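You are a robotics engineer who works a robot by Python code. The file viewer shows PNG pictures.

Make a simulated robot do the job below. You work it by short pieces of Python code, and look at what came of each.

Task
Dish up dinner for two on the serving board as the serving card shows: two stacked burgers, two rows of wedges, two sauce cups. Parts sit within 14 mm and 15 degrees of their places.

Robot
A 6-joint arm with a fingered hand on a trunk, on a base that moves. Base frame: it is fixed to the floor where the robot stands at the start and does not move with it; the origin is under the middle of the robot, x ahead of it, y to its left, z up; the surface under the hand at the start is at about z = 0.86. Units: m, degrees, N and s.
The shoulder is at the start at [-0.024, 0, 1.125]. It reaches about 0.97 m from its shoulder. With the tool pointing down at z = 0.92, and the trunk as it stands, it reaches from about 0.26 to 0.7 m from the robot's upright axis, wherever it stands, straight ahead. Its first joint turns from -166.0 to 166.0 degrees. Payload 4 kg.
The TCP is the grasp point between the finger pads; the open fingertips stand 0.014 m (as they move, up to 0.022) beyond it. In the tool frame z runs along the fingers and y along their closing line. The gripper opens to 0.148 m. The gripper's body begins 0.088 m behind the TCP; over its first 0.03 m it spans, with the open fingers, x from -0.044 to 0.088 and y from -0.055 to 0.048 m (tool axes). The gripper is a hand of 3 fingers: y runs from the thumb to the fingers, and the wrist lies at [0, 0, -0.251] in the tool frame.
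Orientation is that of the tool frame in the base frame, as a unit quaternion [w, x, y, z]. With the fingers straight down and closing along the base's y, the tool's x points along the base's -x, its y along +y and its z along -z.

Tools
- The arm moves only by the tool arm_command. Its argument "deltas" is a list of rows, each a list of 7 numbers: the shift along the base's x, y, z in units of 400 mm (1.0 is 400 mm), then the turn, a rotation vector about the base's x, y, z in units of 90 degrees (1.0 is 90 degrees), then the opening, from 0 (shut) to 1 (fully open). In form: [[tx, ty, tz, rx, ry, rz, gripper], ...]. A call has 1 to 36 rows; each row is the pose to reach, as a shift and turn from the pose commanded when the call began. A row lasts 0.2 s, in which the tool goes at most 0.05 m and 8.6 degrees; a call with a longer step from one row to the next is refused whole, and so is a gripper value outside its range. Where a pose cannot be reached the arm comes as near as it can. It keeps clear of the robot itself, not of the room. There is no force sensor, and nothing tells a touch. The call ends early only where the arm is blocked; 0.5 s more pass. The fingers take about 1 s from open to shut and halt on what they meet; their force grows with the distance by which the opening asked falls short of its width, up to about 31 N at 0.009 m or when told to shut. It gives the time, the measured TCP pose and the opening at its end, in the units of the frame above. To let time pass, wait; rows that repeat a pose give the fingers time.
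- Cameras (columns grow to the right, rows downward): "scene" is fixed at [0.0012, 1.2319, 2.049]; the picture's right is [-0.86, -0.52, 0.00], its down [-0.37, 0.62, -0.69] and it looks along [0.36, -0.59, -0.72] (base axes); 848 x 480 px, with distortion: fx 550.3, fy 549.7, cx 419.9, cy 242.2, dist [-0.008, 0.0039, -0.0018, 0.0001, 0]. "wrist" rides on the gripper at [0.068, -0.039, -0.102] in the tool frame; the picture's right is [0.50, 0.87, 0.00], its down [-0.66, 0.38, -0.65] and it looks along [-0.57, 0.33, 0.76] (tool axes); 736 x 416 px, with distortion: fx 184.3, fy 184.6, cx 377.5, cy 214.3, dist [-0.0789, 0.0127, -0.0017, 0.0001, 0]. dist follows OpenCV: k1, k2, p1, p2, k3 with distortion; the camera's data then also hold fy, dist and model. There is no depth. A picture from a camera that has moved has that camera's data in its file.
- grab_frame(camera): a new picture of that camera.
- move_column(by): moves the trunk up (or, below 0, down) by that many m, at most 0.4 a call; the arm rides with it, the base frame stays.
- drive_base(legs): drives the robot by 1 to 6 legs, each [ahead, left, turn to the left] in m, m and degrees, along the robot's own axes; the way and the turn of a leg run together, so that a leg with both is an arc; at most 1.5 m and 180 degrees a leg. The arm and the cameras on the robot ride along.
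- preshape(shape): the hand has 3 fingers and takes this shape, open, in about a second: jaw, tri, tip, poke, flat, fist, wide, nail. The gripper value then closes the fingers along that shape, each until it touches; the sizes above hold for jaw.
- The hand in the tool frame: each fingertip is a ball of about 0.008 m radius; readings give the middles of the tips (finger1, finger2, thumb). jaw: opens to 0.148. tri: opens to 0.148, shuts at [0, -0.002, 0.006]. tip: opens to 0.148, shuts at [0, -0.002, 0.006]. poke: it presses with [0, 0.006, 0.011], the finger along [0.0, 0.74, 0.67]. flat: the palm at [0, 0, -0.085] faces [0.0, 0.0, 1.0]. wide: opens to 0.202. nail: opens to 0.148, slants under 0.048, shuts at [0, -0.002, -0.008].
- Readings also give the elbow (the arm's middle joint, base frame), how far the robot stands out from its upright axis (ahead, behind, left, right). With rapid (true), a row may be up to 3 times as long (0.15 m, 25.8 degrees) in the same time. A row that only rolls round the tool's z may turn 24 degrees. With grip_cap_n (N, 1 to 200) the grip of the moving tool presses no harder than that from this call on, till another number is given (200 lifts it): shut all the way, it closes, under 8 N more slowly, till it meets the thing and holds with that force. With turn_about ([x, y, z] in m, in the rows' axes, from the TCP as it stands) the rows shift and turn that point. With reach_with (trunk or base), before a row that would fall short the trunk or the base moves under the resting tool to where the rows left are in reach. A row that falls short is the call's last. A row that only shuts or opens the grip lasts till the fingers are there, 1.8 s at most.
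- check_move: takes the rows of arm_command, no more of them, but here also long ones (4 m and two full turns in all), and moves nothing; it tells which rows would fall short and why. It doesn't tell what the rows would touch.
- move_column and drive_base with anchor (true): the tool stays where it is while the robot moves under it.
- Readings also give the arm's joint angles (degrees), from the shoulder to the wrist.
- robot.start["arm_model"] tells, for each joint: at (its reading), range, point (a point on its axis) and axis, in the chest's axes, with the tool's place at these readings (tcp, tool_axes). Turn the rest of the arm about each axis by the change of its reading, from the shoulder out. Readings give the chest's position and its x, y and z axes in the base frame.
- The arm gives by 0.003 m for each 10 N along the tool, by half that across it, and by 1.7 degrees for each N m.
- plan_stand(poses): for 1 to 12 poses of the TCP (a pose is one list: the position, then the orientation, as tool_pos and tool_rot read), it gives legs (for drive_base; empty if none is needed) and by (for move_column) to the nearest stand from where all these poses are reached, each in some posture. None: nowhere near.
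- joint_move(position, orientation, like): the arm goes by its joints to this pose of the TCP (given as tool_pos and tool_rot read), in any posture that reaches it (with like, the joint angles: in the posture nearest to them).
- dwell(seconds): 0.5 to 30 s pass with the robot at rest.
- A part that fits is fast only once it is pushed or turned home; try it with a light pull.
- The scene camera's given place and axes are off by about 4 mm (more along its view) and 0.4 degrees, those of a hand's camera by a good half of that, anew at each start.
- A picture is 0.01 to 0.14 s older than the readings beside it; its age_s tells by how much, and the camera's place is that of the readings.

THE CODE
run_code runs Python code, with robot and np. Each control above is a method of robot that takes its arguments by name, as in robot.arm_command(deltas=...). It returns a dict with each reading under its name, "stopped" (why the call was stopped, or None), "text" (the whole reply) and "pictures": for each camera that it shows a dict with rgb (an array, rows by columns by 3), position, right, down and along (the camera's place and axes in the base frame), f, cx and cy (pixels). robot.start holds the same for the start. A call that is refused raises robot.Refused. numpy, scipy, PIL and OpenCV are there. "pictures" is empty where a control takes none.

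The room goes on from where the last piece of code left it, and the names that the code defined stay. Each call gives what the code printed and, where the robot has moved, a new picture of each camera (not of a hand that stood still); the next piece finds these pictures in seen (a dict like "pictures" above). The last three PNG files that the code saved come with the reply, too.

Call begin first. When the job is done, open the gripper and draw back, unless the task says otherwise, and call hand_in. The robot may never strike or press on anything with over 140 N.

Request:
begin()

```text
The code runs in /workdir/runs/start0.
time: 0.0
tool_pos: [0.3239, -0.1212, 1.1254]
tool_rot: [0.0, -0.001, 1.0, 0.0]
grip_width: 0.148
shape: jaw
fingertips: [[0.0712, 0.0413, 0.0058], [-0.0711, 0.0415, 0.0058], [0.0004, -0.0822, 0.007]]
joint angles: [21.2, -6.3, 0.0, 116.3, 3.1, 63.0, -112.4]
elbow: [0.0224, 0.0019, 1.4982]
trunk travel left (down, up): [-0.275, 0.042]
robot x, y, heading: [0.0026, -0.0008, -0.1]
stands out: [0.406, 0.278, 0.34, 0.26]
chest position: [-0.0542, 0.0004, 1.1298]
chest axes: [[0.9912, 0.0, -0.1322], [0.0, 1.0, 0.0], [0.1322, 0.0, 0.9912]]
at 0 s; pictures: scene, wrist
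```

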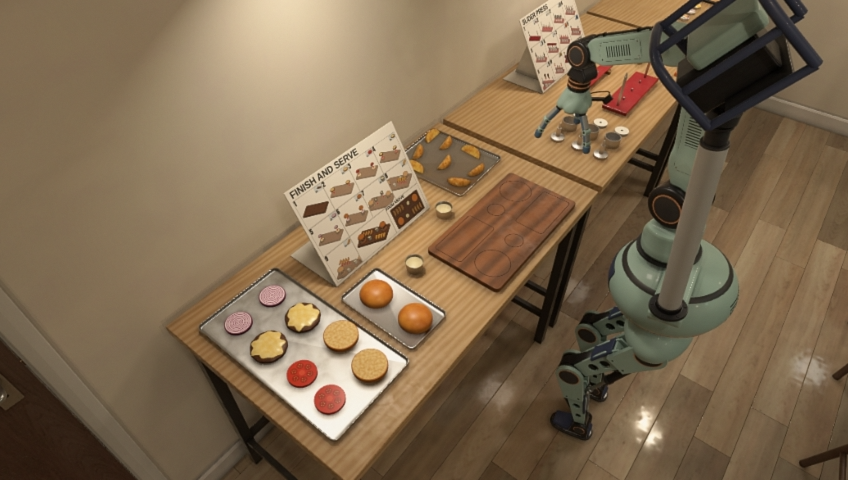

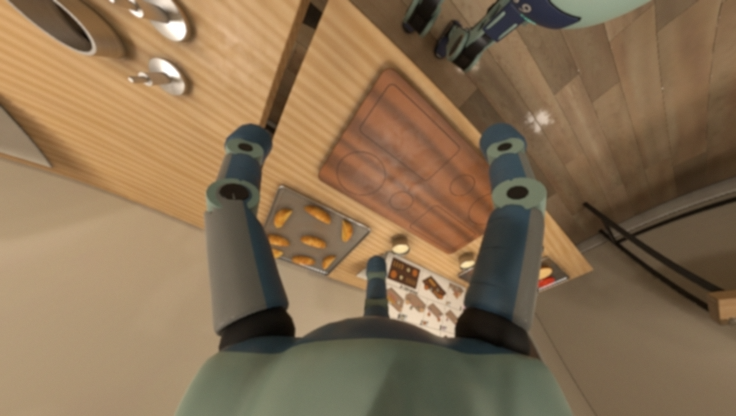

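```python
from PIL import Image
import cv2, json
print(robot.start.keys())
for k,v in robot.start.items():
    if k not in('pictures',): print(k, v)
p=robot.start['pictures']['scene']
print({k:v for k,v in p.items() if k!='rgb'})
p2=robot.start['pictures']['wrist']
print({k:v for k,v in p2.items() if k!='rgb'})
im=Image.fromarray(p['rgb'])
im.crop((270,110,450,300)).resize((1260,1330),Image.LANCZOS).save('card.png')
im.crop((380,110,620,310)).resize((1440,1200),Image.LANCZOS).save('board.png')
im.crop((180,240,470,450)).resize((1450,1050),Image.LANCZOS).save('tray.png')
```

```text
dict_keys(['stopped', 'text', 'time', 'tool_pos', 'tool_rot', 'grip_width', 'shape', 'fingertips', 'joint angles', 'elbow', 'trunk travel left (down, up)', 'robot x, y, heading', 'stands out', 'chest position', 'chest axes', 'pictures', 'arm_model'])
stopped None
text time: 0.0
tool_pos: [0.3239, -0.1212, 1.1254]
tool_rot: [0.0, -0.001, 1.0, 0.0]
grip_width: 0.148
shape: jaw
fingertips: [[0.0712, 0.0413, 0.0058], [-0.0711, 0.0415, 0.0058], [0.0004, -0.0822, 0.007]]
joint angles: [21.2, -6.3, 0.0, 116.3, 3.1, 63.0, -112.4]
elbow: [0.0224, 0.0019, 1.4982]
trunk travel left (down, up): [-0.275, 0.042]
robot x, y, heading: [0.0026, -0.0008, -0.1]
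stands out: [0.406, 0.278, 0.34, 0.26]
chest position: [-0.0542, 0.0004, 1.1298]
chest axes: [[0.9912, 0.0, -0.1322], [0.0, 1.0, 0.0], [0.1322, 0.0, 0.9912]]
time 0.0
tool_pos [0.3239, -0.1212, 1.1254]
tool_rot [0.0, -0.001, 1.0, 0.0]
grip_width 0.148
shape jaw
fingertips [[0.0712, 0.0413, 0.0058], [-0.0711, 0.0415, 0.0058], [0.0004, -0.0822, 0.007]]
joint angles [21.2, -6.3, 0.0, 116.3, 3.1, 63.0, -112.4]
elbow [0.0224, 0.0019, 1.4982]
trunk travel left (down, up) [-0.275, 0.042]
robot x, y, heading [0.0026, -0.0008, -0.1]
stands out [0.406, 0.278, 0.34, 0.26]
chest position [-0.0542, 0.0004, 1.1298]
chest axes [[0.9912, 0.0, -0.1322], [0.0, 1.0, 0.0], [0.1322, 0.0, 0.9912]]
arm_model {'at': [21.21, -6.29, 0.0, 116.26, 3.08, 62.96, -112.44], 'range': [[-164.0, 164.0], [-84.0, 118.0], [0.0, 0.0], [2.0, 147.0], [-164.0, 164.0], [-115.0, 115.0], [-172.0, 172.0]], 'point': [[0.03, 0.0, -0.1675], [0.03, 0.0, 0.0], [0.0185, 0.0045, 0.1116], [0.027, 0.0012, 0.3763], [0.136, -0.0411, 0.3743], [0.3419, -0.121, 0.294], [0.3512, -0.121, 0.2246]], 'axis': [[0.0, 0.0, -1.0], [0.3618, 0.9323, 0.0], [0.0, 0.0, 0.0], [0.3618, 0.9323, 0.0], [0.8762, -0.34, -0.3415], [0.3784, 0.9243, 0.0505], [0.1324, -0.0001, -0.9912]], 'slides': [False, False, False, False, False, False, False], 'tcp': [0.3751, -0.1211, 0.0455], 'tool_axes': [[-0.9912, -0.0001, -0.1324], [0.0, 1.0, -0.0001], [0.1324, -0.0001, -0.9912]]}
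{'position': array([1.2000e-03, 1.2319e+00, 2.0490e+00]), 'right': array([-0.8552, -0.5183,  0.    ]), 'down': array([-0.3732,  0.6158, -0.6939]), 'along': array([ 0.3597, -0.5934, -0.7201]), 'f': 550.3, 'cx': 419.9, 'cy': 242.2, 'fy': 549.7, 'dist': array([-0.008 ,  0.0039, -0.0018,  0.0001,  0.    ]), 'model': 'radial', 'age_s': 0.091}
{'position': array([ 0.2544, -0.1595,  1.2268]), 'right': array([-0.4999,  0.8661, -0.002 ]), 'down': array([0.6552, 0.3798, 0.653 ]), 'along': array([ 0.5664,  0.3252, -0.7574]), 'f': 184.3, 'cx': 377.5, 'cy': 214.3, 'fy': 184.6, 'dist': array([-0.0789,  0.0127, -0.0017,  0.0001,  0.    ]), 'model': 'radial', 'age_s': 0.093}
at 0 s; pictures: card.png, board.png, tray.png
```

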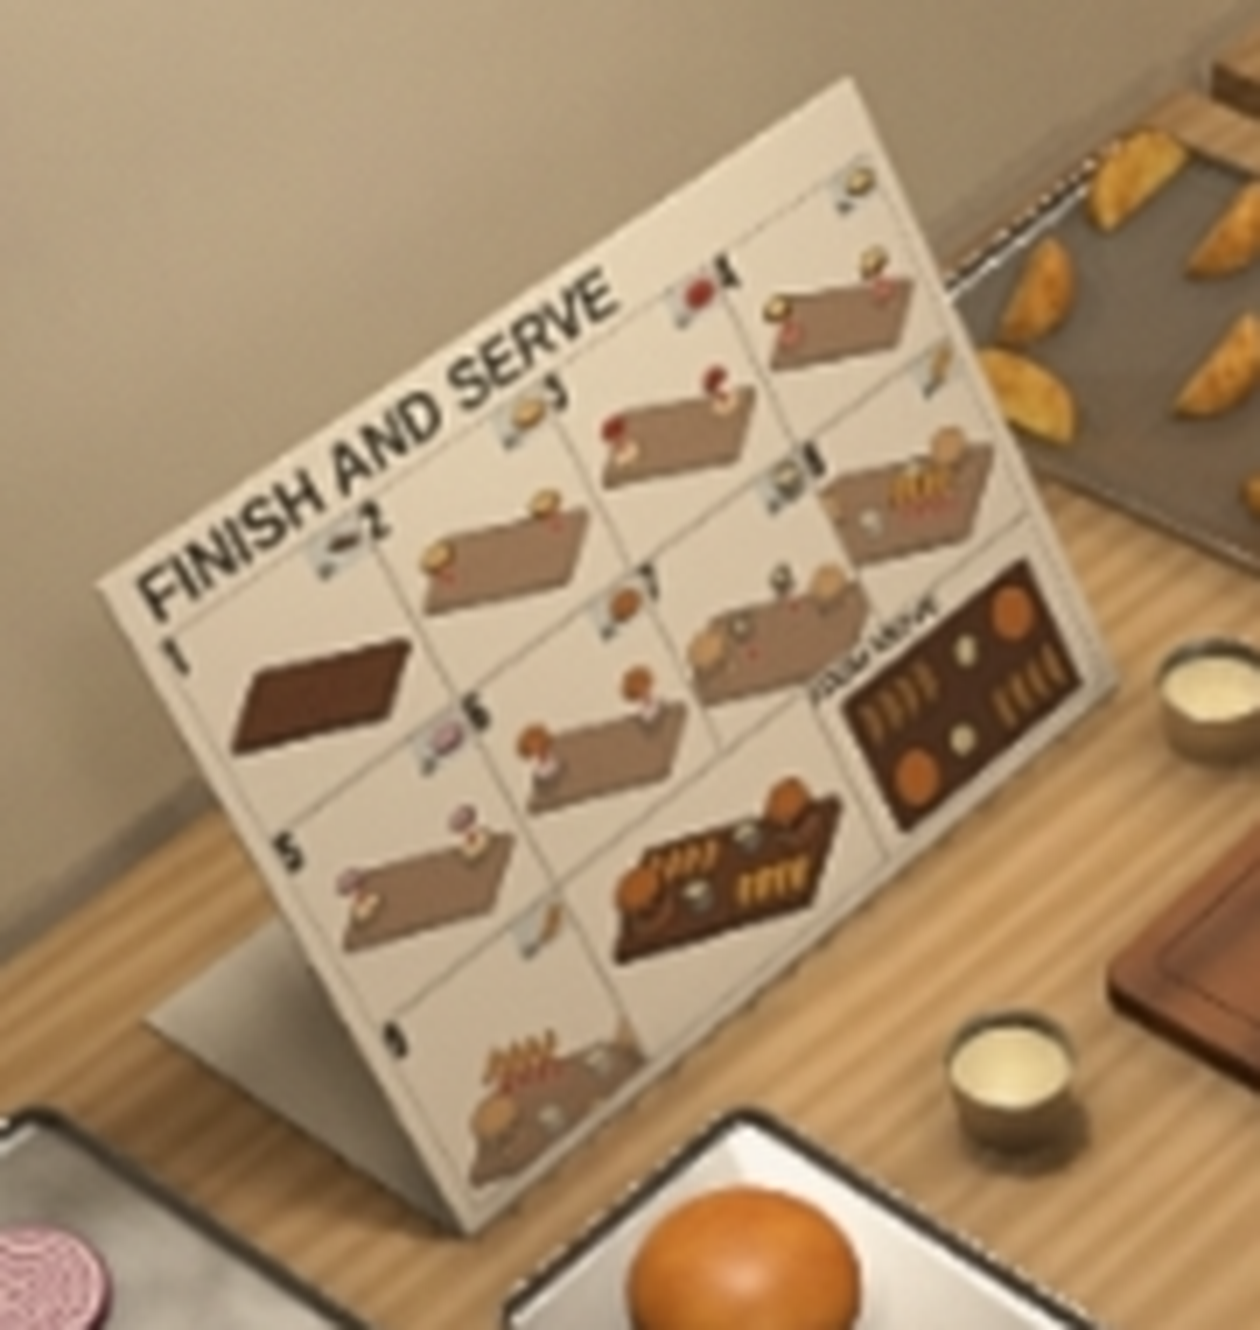

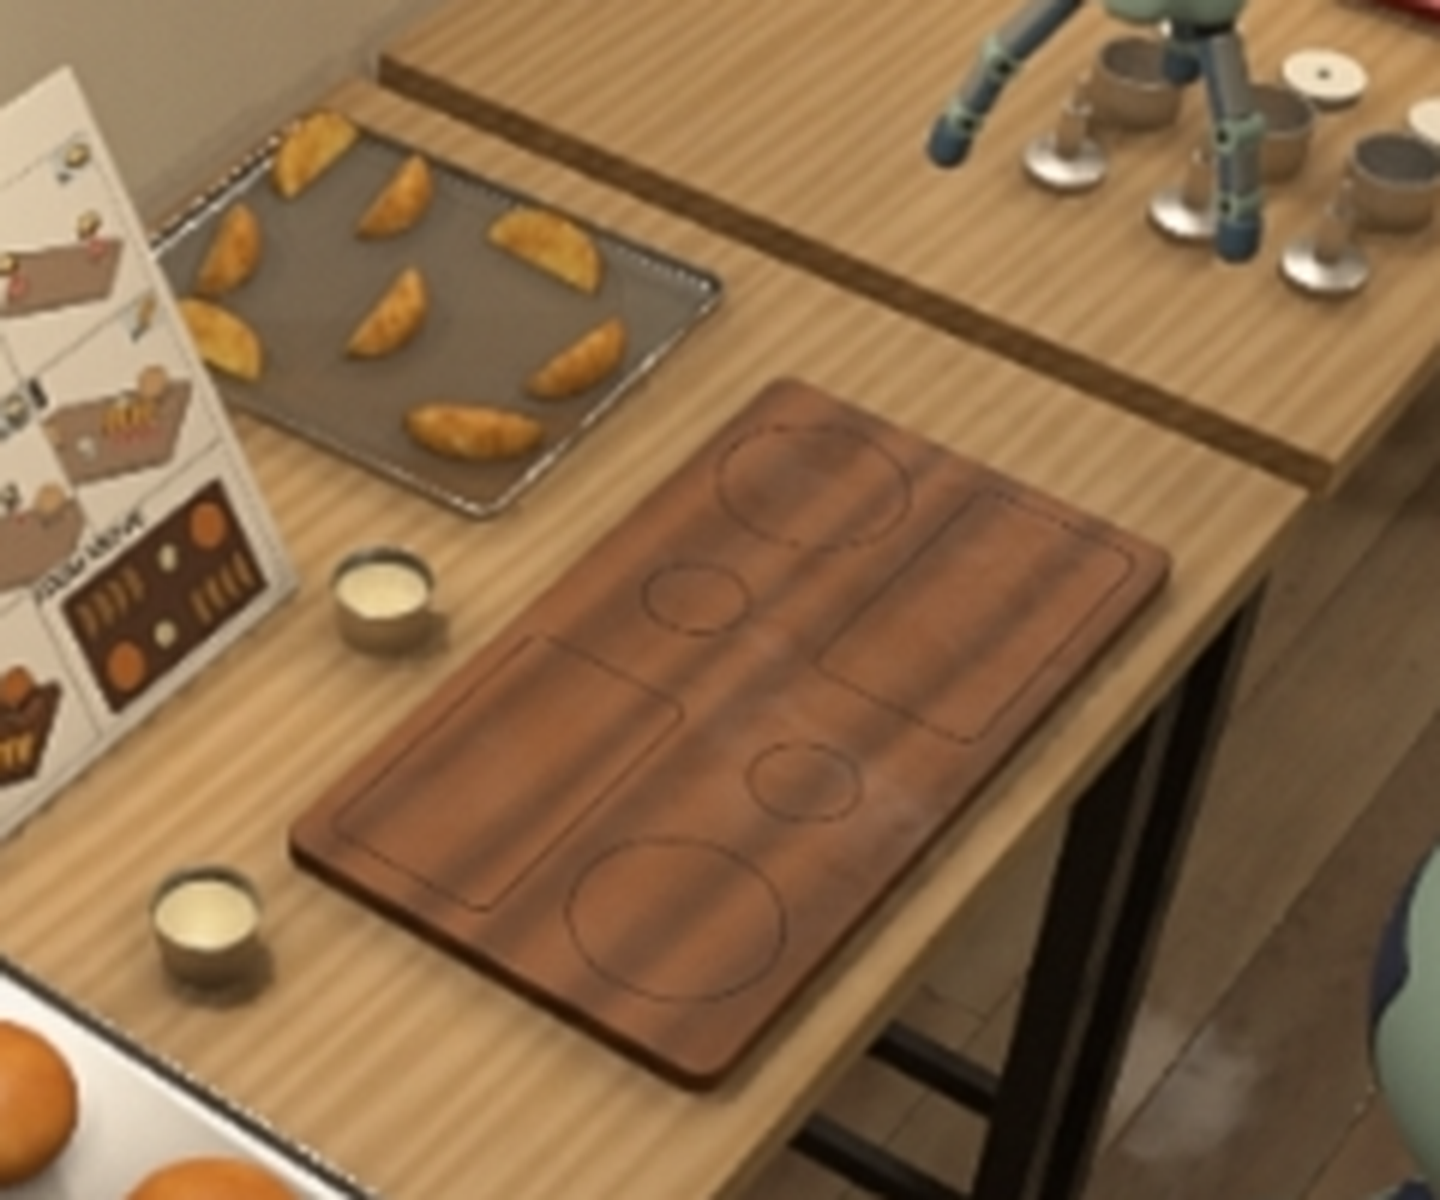

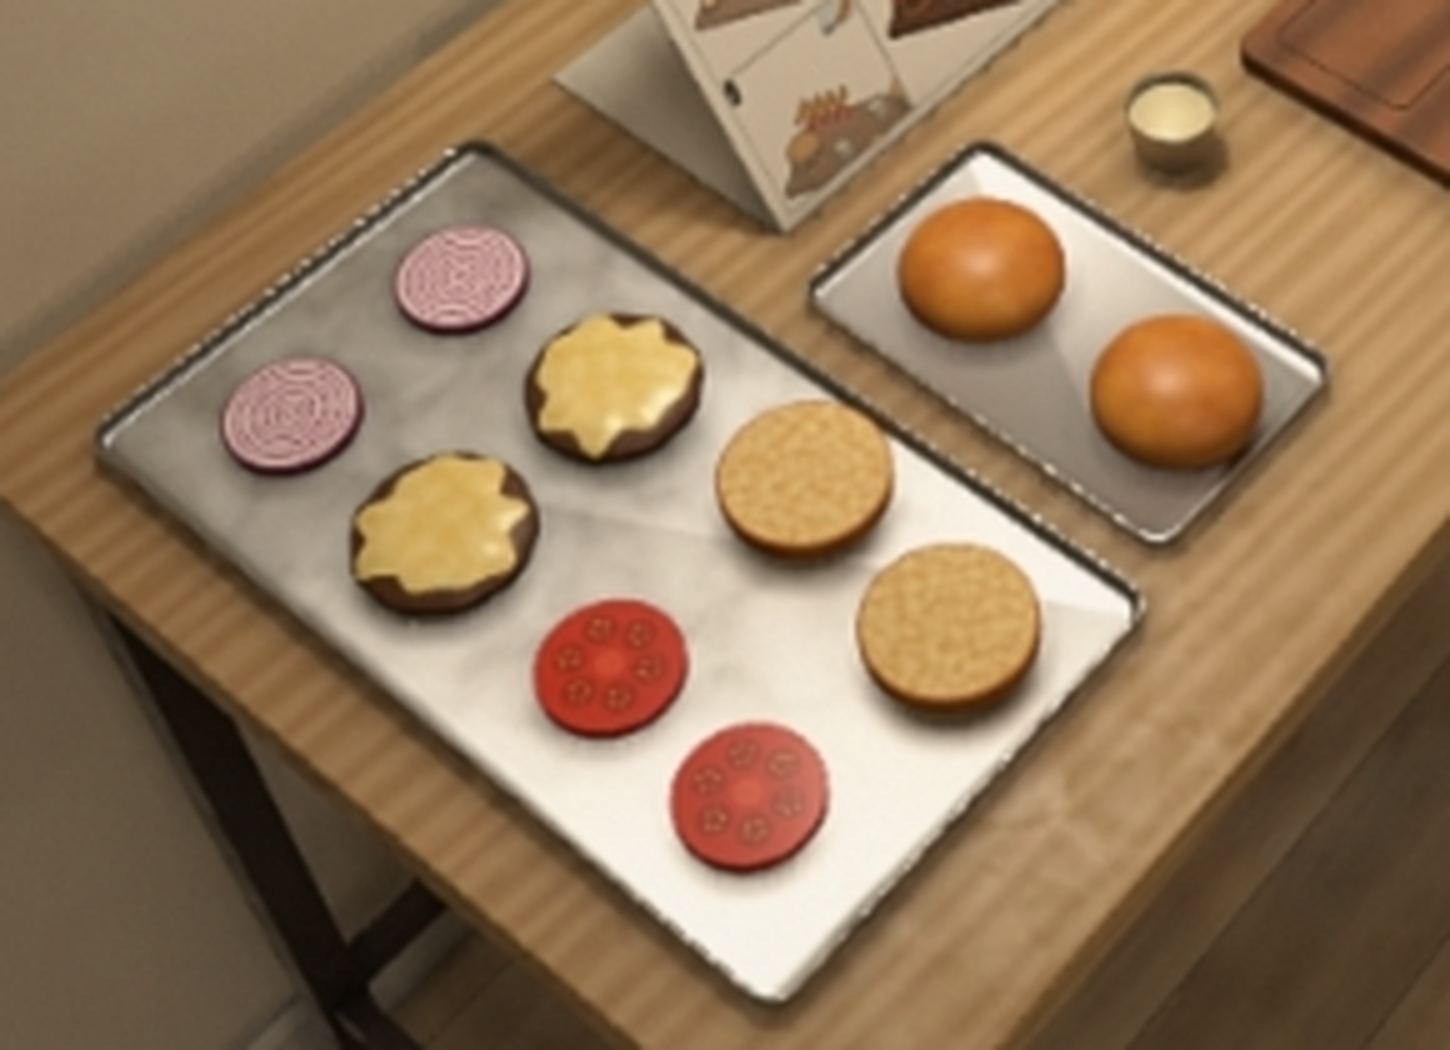

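```python
from scipy.spatial.transform import Rotation as Rot
def camK(p):
    return np.array([[p['f'],0,p['cx']],[0,p.get('fy',p['f']),p['cy']],[0,0,1.]])
def camR(p):
    return np.array([p['right'],p['down'],p['along']],float)
def proj(p,P):
    P=np.atleast_2d(np.array(P,float))
    Q=(P-np.array(p['position']))@camR(p).T
    x=Q[:,0]/Q[:,2]; y=Q[:,1]/Q[:,2]
    k1,k2,p1,p2,k3=p['dist']
    r2=x*x+y*y
    f=1+k1*r2+k2*r2*r2+k3*r2**3
    xd=x*f+2*p1*x*y+p2*(r2+2*x*x); yd=y*f+p1*(r2+2*y*y)+2*p2*x*y
    uv=np.stack([xd*p['f']+p['cx'],yd*p['fy']+p['cy']],1)
    uv[Q[:,2]<=0.005]=-1e4
    return uv
def ray(p,uv):
    uv=np.atleast_2d(np.array(uv,float))
    xd=(uv[:,0]-p['cx'])/p['f']; yd=(uv[:,1]-p['cy'])/p['fy']
    k1,k2,p1,p2,k3=p['dist']
    x=xd.copy(); y=yd.copy()
    for i in range(60):
        r2=x*x+y*y
        f=1+k1*r2+k2*r2*r2+k3*r2**3
        x=(xd-(2*p1*x*y+p2*(r2+2*x*x)))/f
        y=(yd-(p1*(r2+2*y*y)+2*p2*x*y))/f
    d=np.stack([x,y,np.ones_like(x)],1)@camR(p)
    return d/np.linalg.norm(d,axis=1,keepdims=True)
def bp(p,uv,z):
    d=ray(p,uv); o=np.array(p['position'])
    return o+d*((z-o[2])/d[:,2])[:,None]
def ortho(p,z,x0,x1,y0,y1,res=0.001,grid=0.05):
    # picture: up = +x, left = +y
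    xs=np.arange(x1,x0,-res); ys=np.arange(y1,y0,-res)
    X,Y=np.meshgrid(xs,ys,indexing='ij')
    uv=proj(p,np.stack([X.ravel(),Y.ravel(),np.full(X.size,z)],1)).astype(np.float32)
    im=cv2.remap(np.ascontiguousarray(p['rgb']),uv[:,0].reshape(X.shape),uv[:,1].reshape(X.shape),cv2.INTER_CUBIC)
    if grid:
        for x in np.arange(np.ceil(x0/grid)*grid,x1,grid):
            r=int(round((x1-x)/res))
            cv2.line(im,(0,r),(12,r),(0,255,255),1); cv2.putText(im,'%.2f'%x,(14,r+4),0,0.4,(0,255,255),1)
            for y in np.arange(np.ceil(y0/grid)*grid,y1,grid):
                c=int(round((y1-y)/res))
                cv2.drawMarker(im,(c,r),(0,255,255),0,5,1)
        for y in np.arange(np.ceil(y0/grid)*grid,y1,grid):
            c=int(round((y1-y)/res))
            cv2.putText(im,'%.2f'%y,(c-15,12),0,0.4,(0,255,255),1)
    return im
def save(im,n): Image.fromarray(im).save(n)
S0=robot.start['pictures']['scene']; W0=robot.start['pictures']['wrist']
save(ortho(S0,0.86,0.15,1.05,-0.35,1.2,0.001),'o1.png')
save(ortho(W0,0.86,0.15,1.05,-0.35,1.2,0.001),'o2.png')
```

```text
at 0 s; pictures: o1.png, o2.png
```

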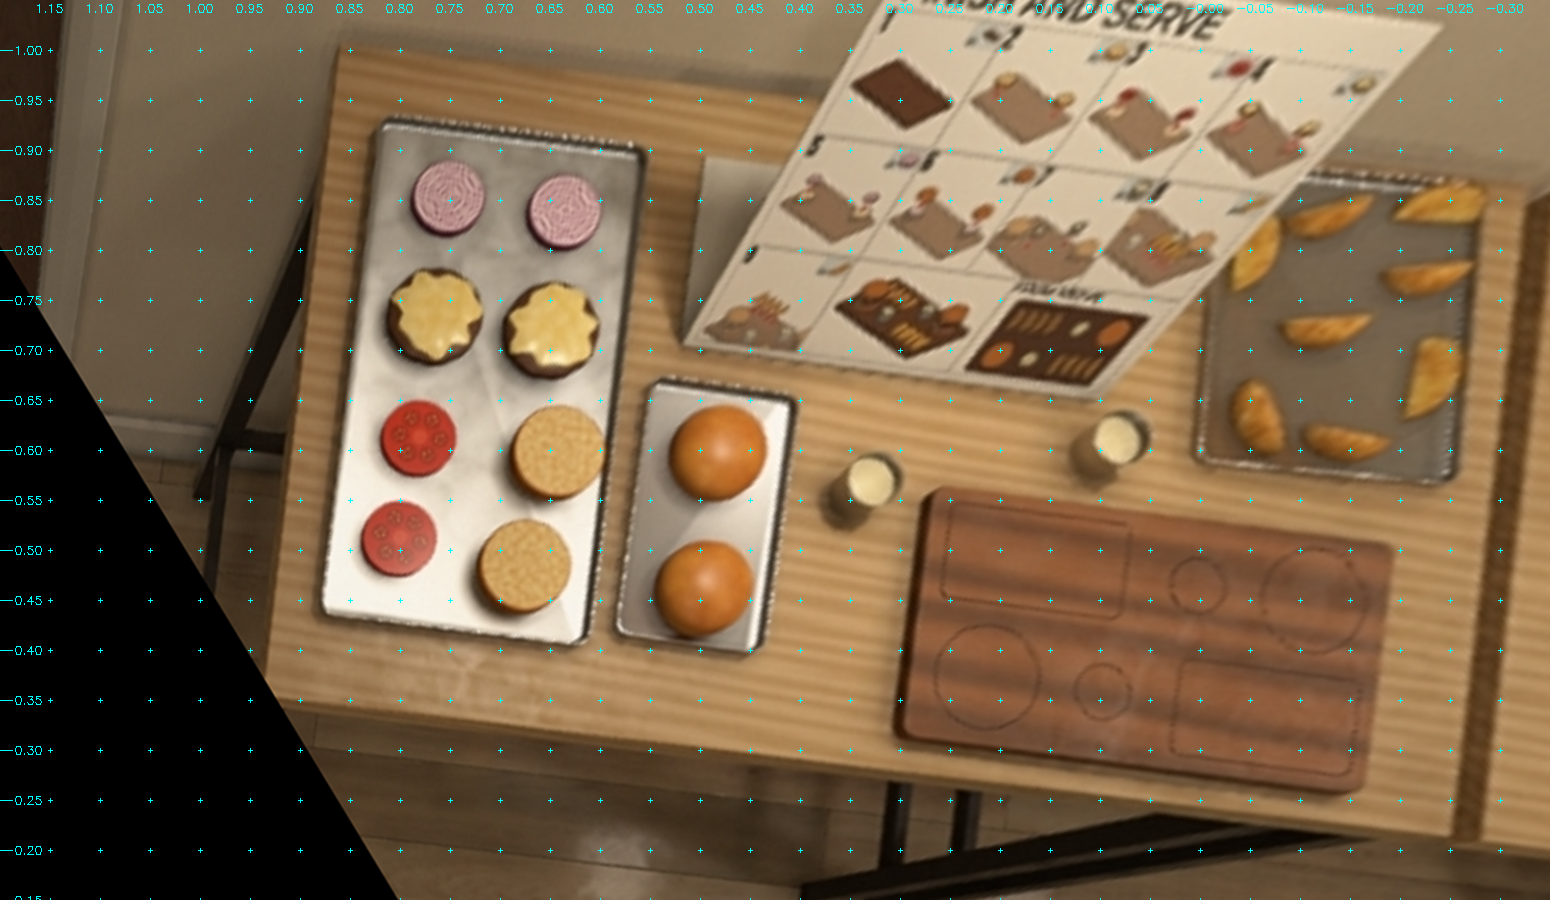

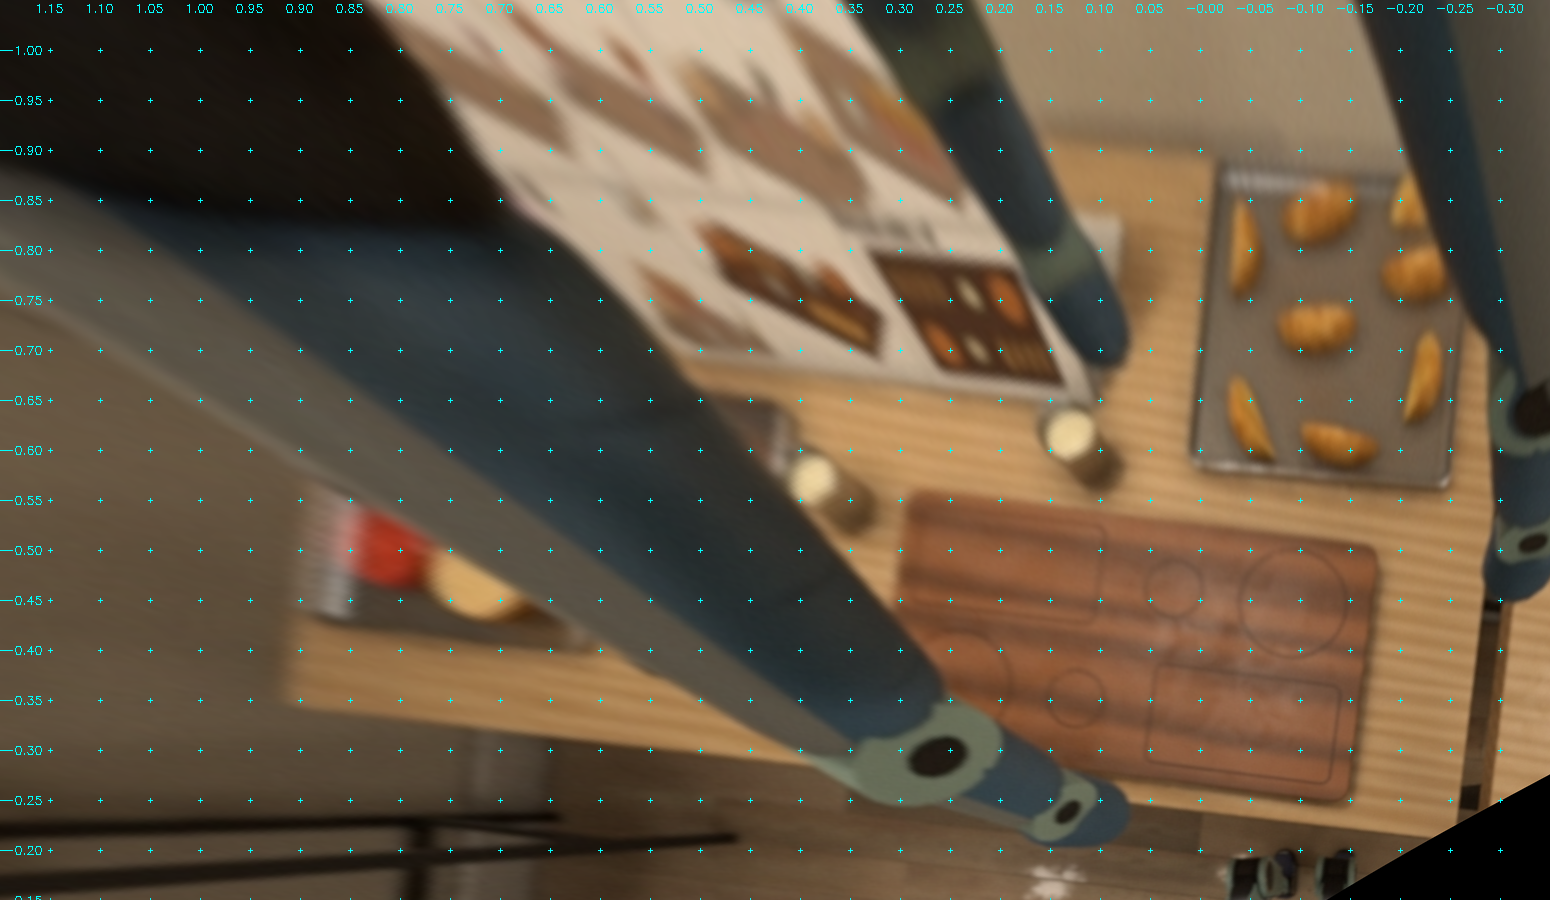

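```python
from scipy.optimize import least_squares
cuv=np.array([[98,583],[850,75],[1115,690],[470,1232]])/7+np.array([270,110])-0.5
def cardpts(q):
    x,y,yaw,lean,w,h=q
    u=np.array([np.sin(yaw),-np.cos(yaw),0]) # left->right
    n=np.array([np.cos(yaw),np.sin(yaw),0])
    v=n*np.sin(lean)+np.array([0,0,np.cos(lean)])
    bl=np.array([x,y,0.86])
    return np.array([bl+v*h,bl+v*h+u*w,bl+u*w,bl])
r=least_squares(lambda q:(proj(S0,cardpts(q))-cuv).ravel(),[0.7,0.5,-0.1,0.4,0.42,0.3])
print(r.x,np.degrees(r.x[2:4]),r.fun.round(1)); CARD=cardpts(r.x); print(CARD.round(3))
def rect_card(p,n=1400,u0=0,u1=1,v0=0,v1=1):
    w=np.linalg.norm(CARD[1]-CARD[0])*(u1-u0);h=np.linalg.norm(CARD[3]-CARD[0])*(v1-v0)
    U,V=np.meshgrid(np.linspace(u0,u1,n),np.linspace(v0,v1,int(n*h/w)))
    P=CARD[0]+U[...,None]*(CARD[1]-CARD[0])+V[...,None]*(CARD[3]-CARD[0])
    uv=proj(p,P.reshape(-1,3)).astype(np.float32)
    return cv2.remap(np.ascontiguousarray(p['rgb']),uv[:,0].reshape(U.shape),uv[:,1].reshape(U.shape),cv2.INTER_CUBIC)
save(rect_card(S0),'card.png')
q=[0,0,1,0]
for P in ([0.85,-0.23,0.89],[0.8,-0.04,0.89],[0.72,-0.12,0.89],[0.6,-0.1,0.89],[0.85,0.75,0.88],[0.37,0.22,0.9],[0.3,-0.1,0.9]):
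    r=robot.plan_stand(poses=[P+q]); print(P,r['text'])
```

```text
[ 0.70609874  0.51813932 -0.13515099  0.51318779  0.41633702  0.30253424] [-7.74358114 29.40349463] [ 0.3 -0.5 -0.2  0.4  0.2 -0.5 -0.3  0.5]
[[0.853 0.498 1.124]
 [0.797 0.086 1.124]
 [0.65  0.106 0.86 ]
 [0.706 0.518 0.86 ]]
[0.85, -0.23, 0.89] legs: [[0.375, 0.075, 0.0], [0.0, 0.0, 30.0]]
by: -0.2
[0.8, -0.04, 0.89] legs: [[0.375, 0.15, 0.0], [0.0, 0.0, 15.0]]
by: -0.2
[0.72, -0.12, 0.89] legs: [[0.3, 0.15, 0.0]]
by: -0.2
[0.6, -0.1, 0.89] legs: [[0.075, 0.075, 0.0]]
by: 0.0
[0.85, 0.75, 0.88] legs: [[0.375, 0.525, 0.0], [0.0, 0.0, 15.0]]
by: -0.2
[0.37, 0.22, 0.9] legs: []
by: 0.0
[0.3, -0.1, 0.9] legs: []
by: 0.0
at 0 s; pictures: scene, wrist, card.png
```

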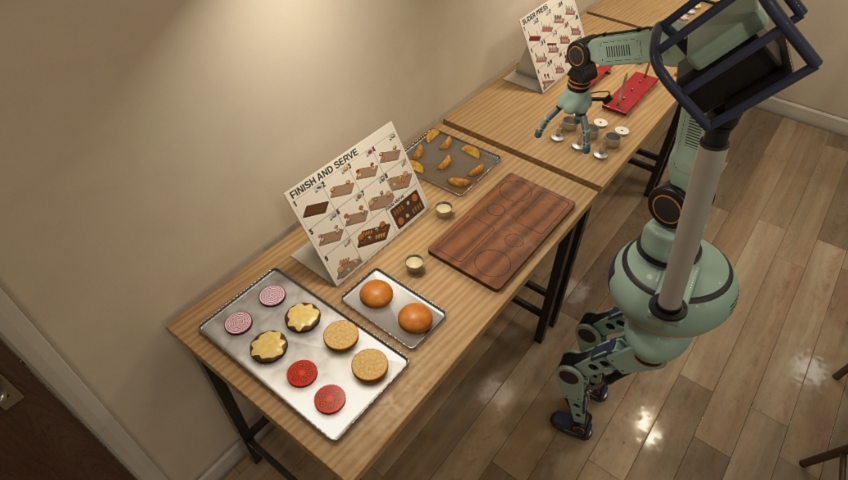

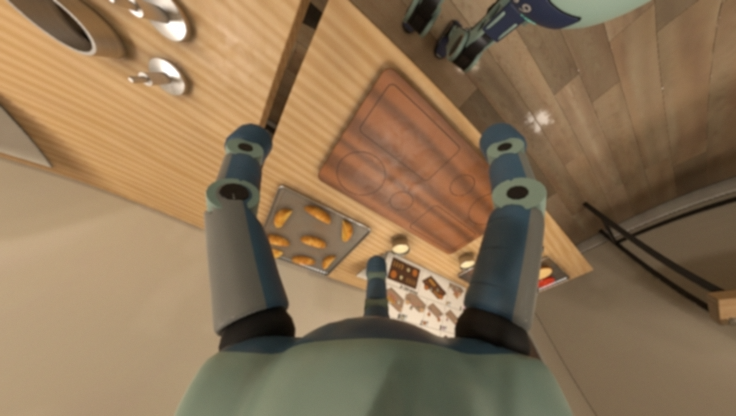

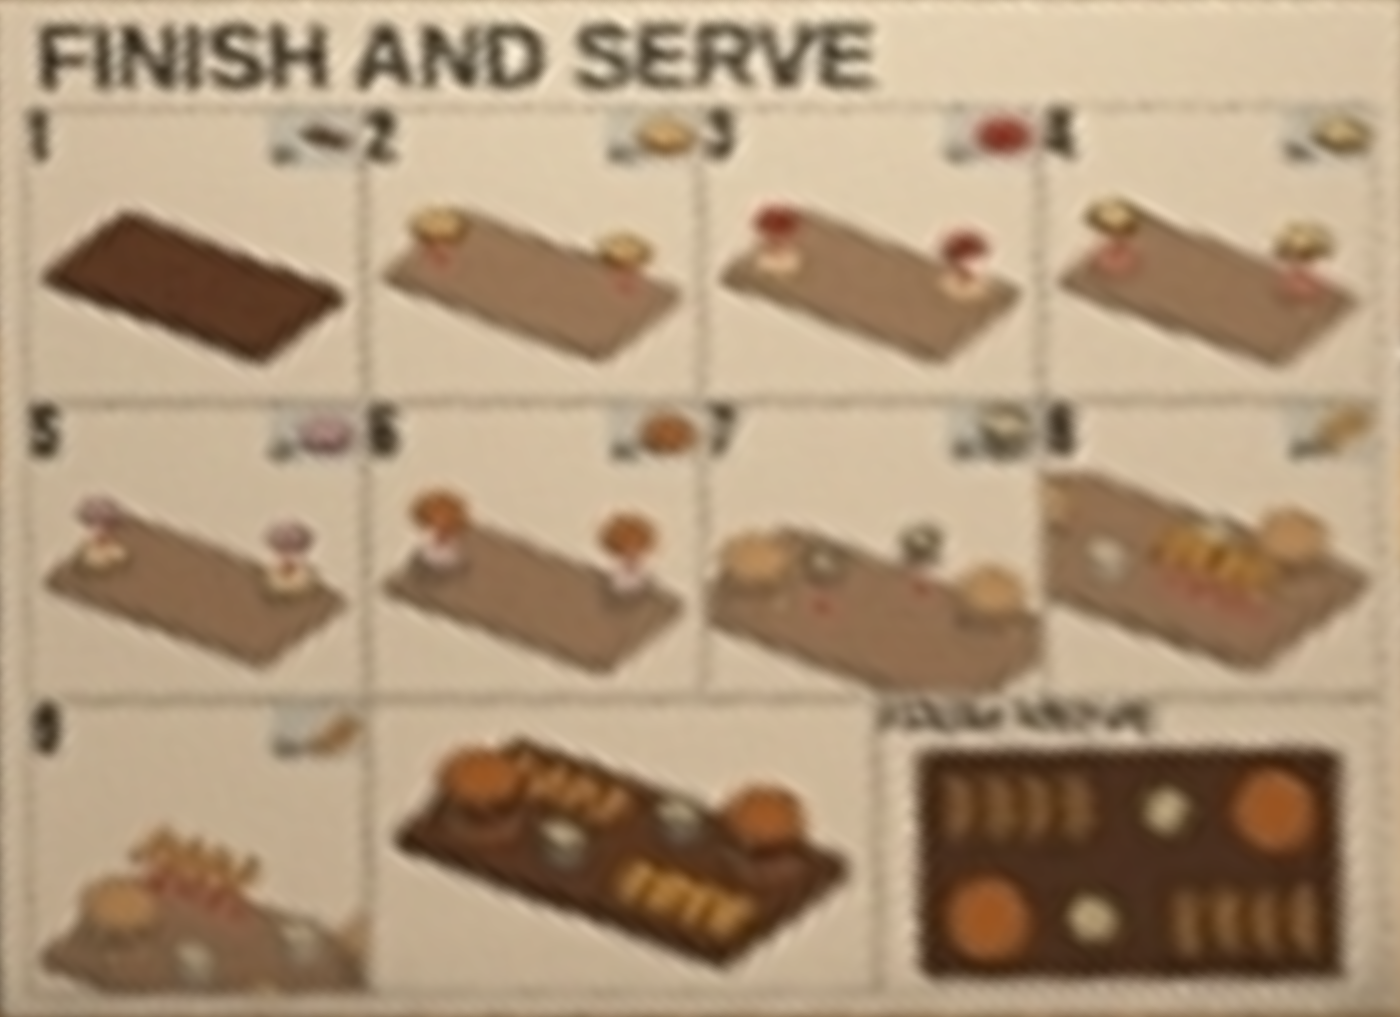

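```python
im=Image.fromarray(S0['rgb'])
im.crop((480,0,848,480)).resize((1104,1440),Image.LANCZOS).save('robot.png')
print(bp(S0,[[540,341],[556,326],[555,416],[590,436],[592,395],[253,462]],0).round(3))
def q2R(q): return Rot.from_quat([q[1],q[2],q[3],q[0]])
def R2q(R):
    q=R.as_quat(); return [float(q[3]),float(q[0]),float(q[1]),float(q[2])]
ST={'p':np.array(robot.start['tool_pos']),'R':q2R(robot.start['tool_rot']),'g':1.0,'last':robot.start}
def sync(r):
    ST['last']=r; ST['p']=np.array(r['tool_pos']); ST['R']=q2R(r['tool_rot'])
def brief(r):
    print('t',r['time'],'pos',r['tool_pos'],'rot',r['tool_rot'],'w',r['grip_width'],'j',r['joint angles'],'stopped',r['stopped'])
def mkrows(wps,step=0.04,astep=7.5):
    # wps: list of (p,R,g)
    p0,R0=ST['p'],ST['R']; rows=[]; poses=[]
    pc,Rc,gc=p0,R0,ST['g']
    for w in wps:
        p,R,g=w[:3]
        st=w[3] if len(w)>3 else step
        p=pc if p is None else np.array(p,float); R=Rc if R is None else R; g=gc if g is None else g
        rv=(R*Rc.inv()).as_rotvec()
        n=max(1,int(np.ceil(np.linalg.norm(p-pc)/st-1e-6)),int(np.ceil(np.degrees(np.linalg.norm(rv))/astep-1e-6)))
        for i in range(1,n+1):
            poses.append((pc+(p-pc)*i/n,Rot.from_rotvec(rv*i/n)*Rc,gc+(g-gc)*i/n))
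        pc,Rc,gc=p,R,g
    return poses
def torows(poses):
    p0,R0=ST['p'],ST['R']
    return [[float(v) for v in list((p-p0)/0.4)+list(np.degrees((R*R0.inv()).as_rotvec())/90)+[min(1,max(0,g))]] for p,R,g in poses]
def go(wps,step=0.04,astep=7.5,quiet=False,**kw):
    poses=mkrows(wps,step,astep)
    while poses:
        n=0
        for p,R,g in poses[:36]:
            if np.degrees((R*ST['R'].inv()).magnitude())>170: break
            n+=1
        ch,poses=poses[:n],poses[n:]
        r=robot.arm_command(deltas=torows(ch),**kw)
        ST['p'],ST['R'],ST['g']=ch[-1]; ST['last']=r
        e=np.linalg.norm(np.array(r['tool_pos'])-ST['p']); ea=np.degrees((q2R(r['tool_rot'])*ST['R'].inv()).magnitude())
        if r['stopped'] or e>0.008 or ea>3:
            print('!! off by',round(e,4),round(ea,1)); print(r['text']); sync(r); raise RuntimeError('move fell short')
    if not quiet: brief(r); print('   err mm',((np.array(r['tool_pos'])-ST['p'])*1000).round(1),'deg',round(ea,2))
    return r
def chk(wps):
    poses=mkrows(wps,0.12,25)
    r=robot.check_move(deltas=torows(poses)); print(r['text']); return r
def Rdown(yaw=0,tilt=0,taz=0):
    # yaw: turn about base z from the start pose (tool y along base y). tilt: fingers lean toward azimuth taz
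    R=Rot.from_euler('z',yaw,degrees=True)*q2R([0,0,1,0])
    a=np.radians(taz)
    return Rot.from_rotvec(np.radians(tilt)*np.array([np.sin(a),-np.cos(a),0]))*R
print(Rdown(0,30,0).apply([0,0,1]))
for x in (0.66,0.7,0.74,0.8):
    chk([([x,-0.1,0.89],Rdown(),1)])
```

```text
[[ 0.257 -0.213  0.   ]
 [ 0.227 -0.325  0.   ]
 [ 0.069  0.086  0.   ]
 [-0.078  0.094  0.   ]
 [-0.027 -0.078  0.   ]
 [ 0.966  0.846  0.   ]]
[ 0.5        0.        -0.8660254]
every row is in reach
fingertips at the last pose, as now bent (base frame): [[0.589, -0.059, 0.884], [0.731, -0.059, 0.884], [0.66, -0.182, 0.884]]
would fall short: row 4 (row 4: the arm is stretched; short by 0.008 m and 0.0 degrees; no clear posture reaches the last pose from here; it does with the base 0.1 m ahead and 0.0 to the left; it does with the tool turned by [0.0, -15.0, 0.0] degrees about the base axes; with reach_with the robot looks for a place from which the rows are in reach)
fingertips at the last pose, as now bent (base frame): [[0.629, -0.059, 0.884], [0.771, -0.059, 0.884], [0.7, -0.182, 0.884]]
would fall short: row 4 (row 4: the arm is stretched; short by 0.056 m and 0.0 degrees; no clear posture reaches the last pose from here; it does with the base 0.1 m ahead and 0.0 to the left; it does with the tool turned by [0.0, -30.0, 0.0] degrees about the base axes; with reach_with the robot looks for a place from which the rows are in reach)
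fingertips at the last pose, as now bent (base frame): [[0.669, -0.059, 0.884], [0.811, -0.059, 0.884], [0.74, -0.182, 0.884]]
would fall short: row 4, 5 (row 4: the arm is stretched; short by 0.018 m and 0.0 degrees; no clear posture reaches the last pose from here; it does with the base 0.2 m ahead and 0.0 to the left; with reach_with the robot looks for a place from which the rows are in reach)
fingertips at the last pose, as now bent (base frame): [[0.729, -0.059, 0.884], [0.871, -0.059, 0.884], [0.8, -0.182, 0.884]]
at 0 s; pictures: scene, wrist, robot.png
```

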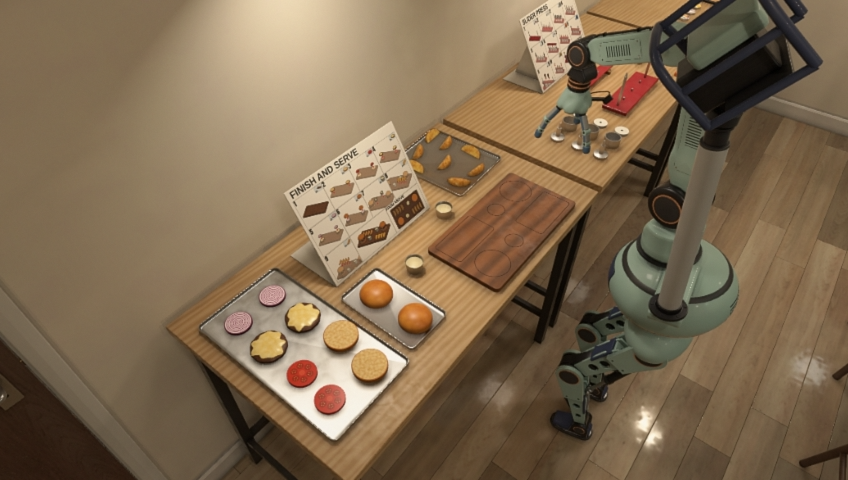

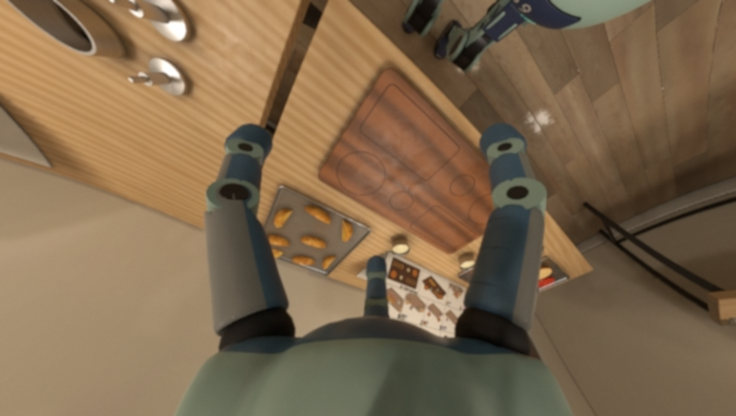

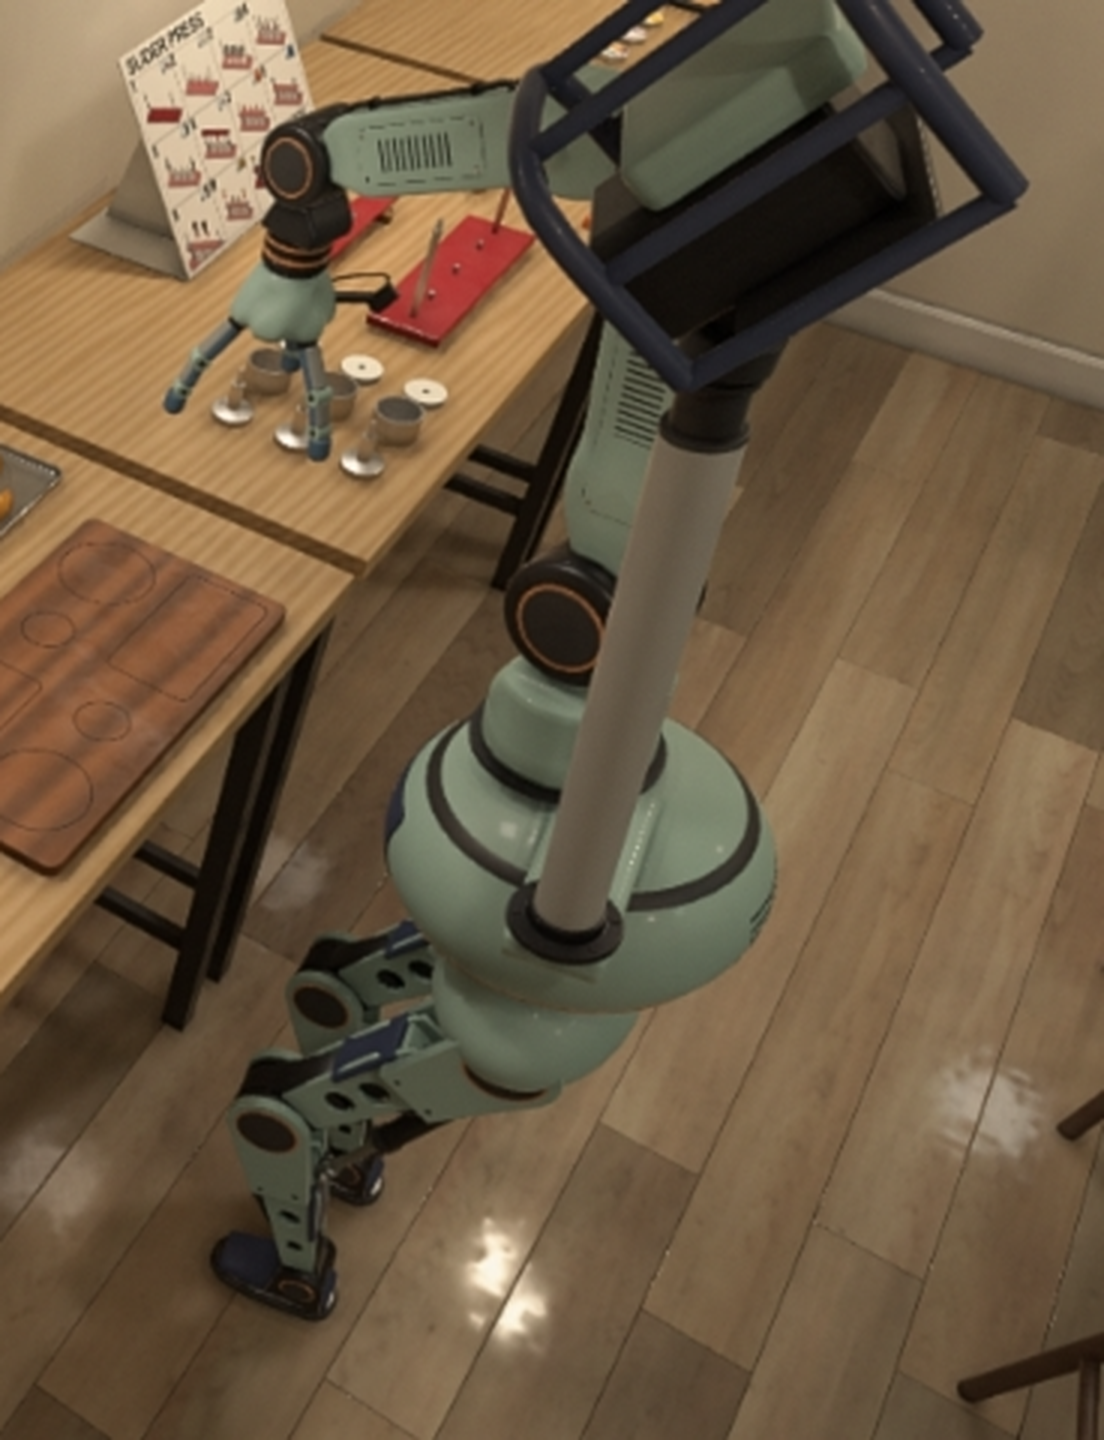

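```python
for uv in ([609,278],[612,262],[615,295],[739,288],[556,372],[576,332]):
    d=ray(S0,uv)[0]; o=S0['position']; print(uv,(o+d*(0-o[1])/d[1]).round(3),(o+d*(0.09-o[1])/d[1]).round(3))
CAMT=np.array([0.068,-0.039,-0.102])
cn=np.cross(CARD[1]-CARD[0],CARD[3]-CARD[0]); cn/=np.linalg.norm(cn); cn*=-np.sign(cn[0]); print(cn)
HANDPTS=np.array([[0.079,0.049,0.014],[-0.079,0.049,0.014],[0,-0.09,0.014],[0.088,-0.055,-0.088],[0.088,0.048,-0.088],[-0.044,-0.055,-0.088],[-0.044,0.048,-0.088],[0.1,-0.06,-0.1]])
def clear(p,R):
    P=p+R.apply(HANDPTS); return 'card',((P-CARD[0])@cn).min().round(3),'zmin',P[:,2].min().round(3)
R=Rdown(-38,25,-8)
tgt=CARD[0]+0.62*(CARD[1]-CARD[0])+0.7*(CARD[3]-CARD[0])
cam=tgt+cn*0.2+np.array([0,0,0.02])
p=cam-R.apply(CAMT); print(p,clear(p,R))
chk([([0.42,0.05,1.12],Rdown(-20,10,0),1),(p,R,1)])
r=go([([0.42,0.05,1.12],Rdown(-20,10,0),1),(p,R,1)])
W=robot.grab_frame(camera='wrist')['pictures']['wrist']
save(rect_card(W),'card.png')
```

```text
[609, 278] [0.07 0.   0.76] [0.065 0.09  0.854]
[612, 262] [0.079 0.    0.828] [0.073 0.09  0.918]
[615, 295] [0.036 0.    0.699] [0.033 0.09  0.797]
[739, 288] [-0.246  0.     0.911] [-0.228  0.09   0.994]
[556, 372] [0.128 0.    0.158] [0.119 0.09  0.296]
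[576, 332] [0.108 0.    0.444] [0.101 0.09  0.561]
[-0.86323954  0.11738325  0.49095689]
[0.65583364 0.26372722 0.9979458 ] ('card', np.float64(0.016), 'zmin', np.float64(0.966))
every row is in reach
fingertips at the last pose, as now bent (base frame): [[0.631, 0.339, 0.975], [0.732, 0.253, 1.027], [0.611, 0.198, 0.975]]
t 3.4 pos [0.6531, 0.2647, 0.9966] rot [0.211, 0.318, 0.923, 0.042] w 0.148 j [-26.7, 42.9, 0.0, 65.8, -24.0, 45.9, -12.0] stopped None
   err mm [-2.7  1.  -1.3] deg 0.18
at 3 s; pictures: scene, wrist, card.png
```

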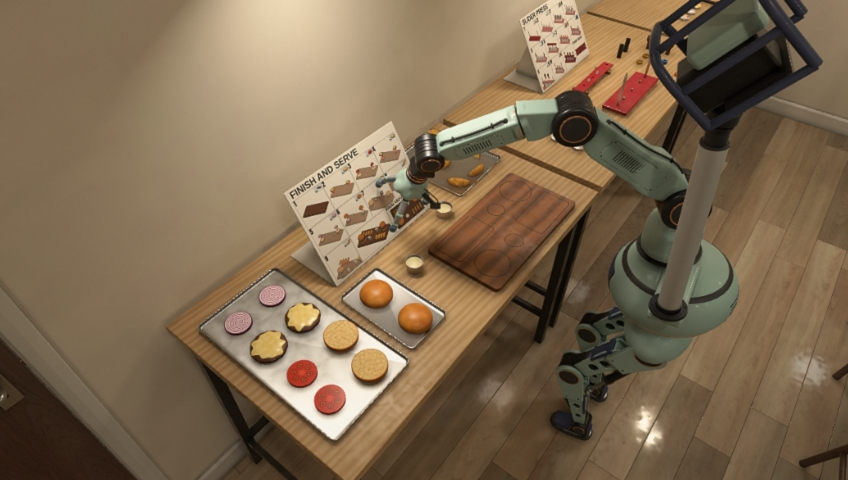

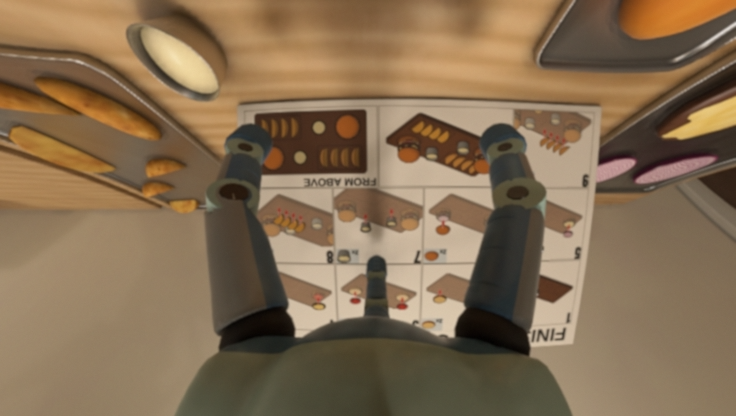

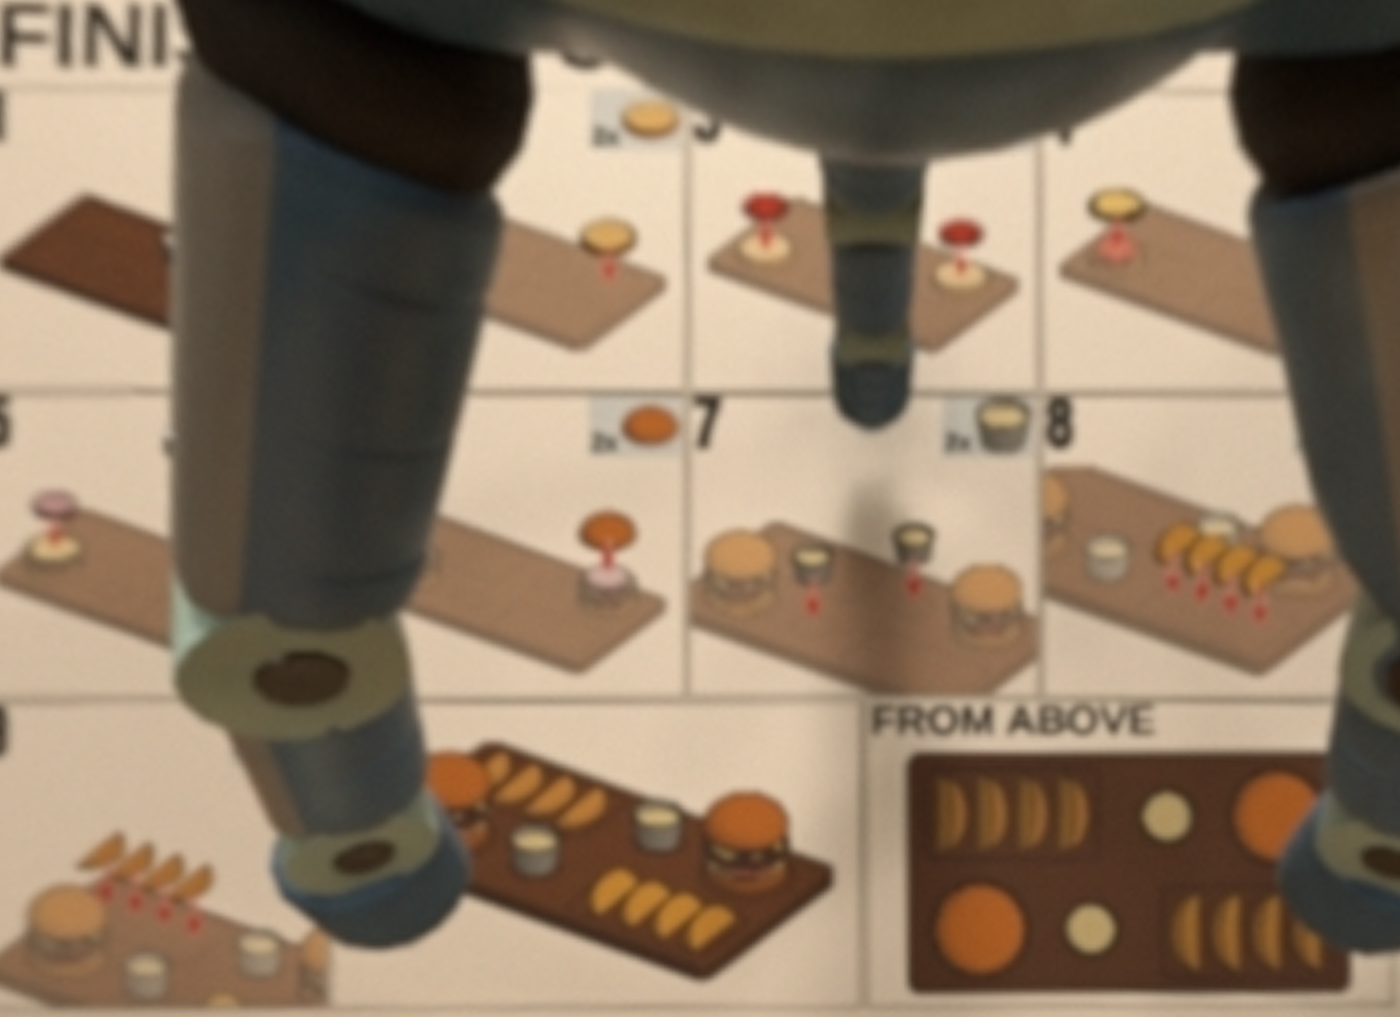

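```python
def cardP(u,v): return CARD[0]+u*(CARD[1]-CARD[0])+v*(CARD[3]-CARD[0])
R=Rdown(-38,55,-8)
cam=cardP(0.8,0.86)+cn*0.15
p=cam-R.apply(CAMT); print(p,clear(p,R))
mid=ST['p']+cn*0.04
wp=[(mid,None,1),(p+cn*0.03,R,1),(p,R,1)]
for pp,RR,g in mkrows(wp): print(clear(pp,RR))
chk(wp)
```

```text
[0.67957377 0.18480383 0.97625066] ('card', np.float64(0.018), 'zmin', np.float64(0.931))
('card', np.float64(0.056), 'zmin', np.float64(0.986))
('card', np.float64(0.053), 'zmin', np.float64(0.975))
('card', np.float64(0.05), 'zmin', np.float64(0.965))
('card', np.float64(0.049), 'zmin', np.float64(0.955))
('card', np.float64(0.048), 'zmin', np.float64(0.946))
('card', np.float64(0.018), 'zmin', np.float64(0.931))
every row is in reach
fingertips at the last pose, as now bent (base frame): [[0.671, 0.258, 0.939], [0.731, 0.178, 1.039], [0.651, 0.117, 0.939]]
at 3 s; pictures: scene, wrist
```

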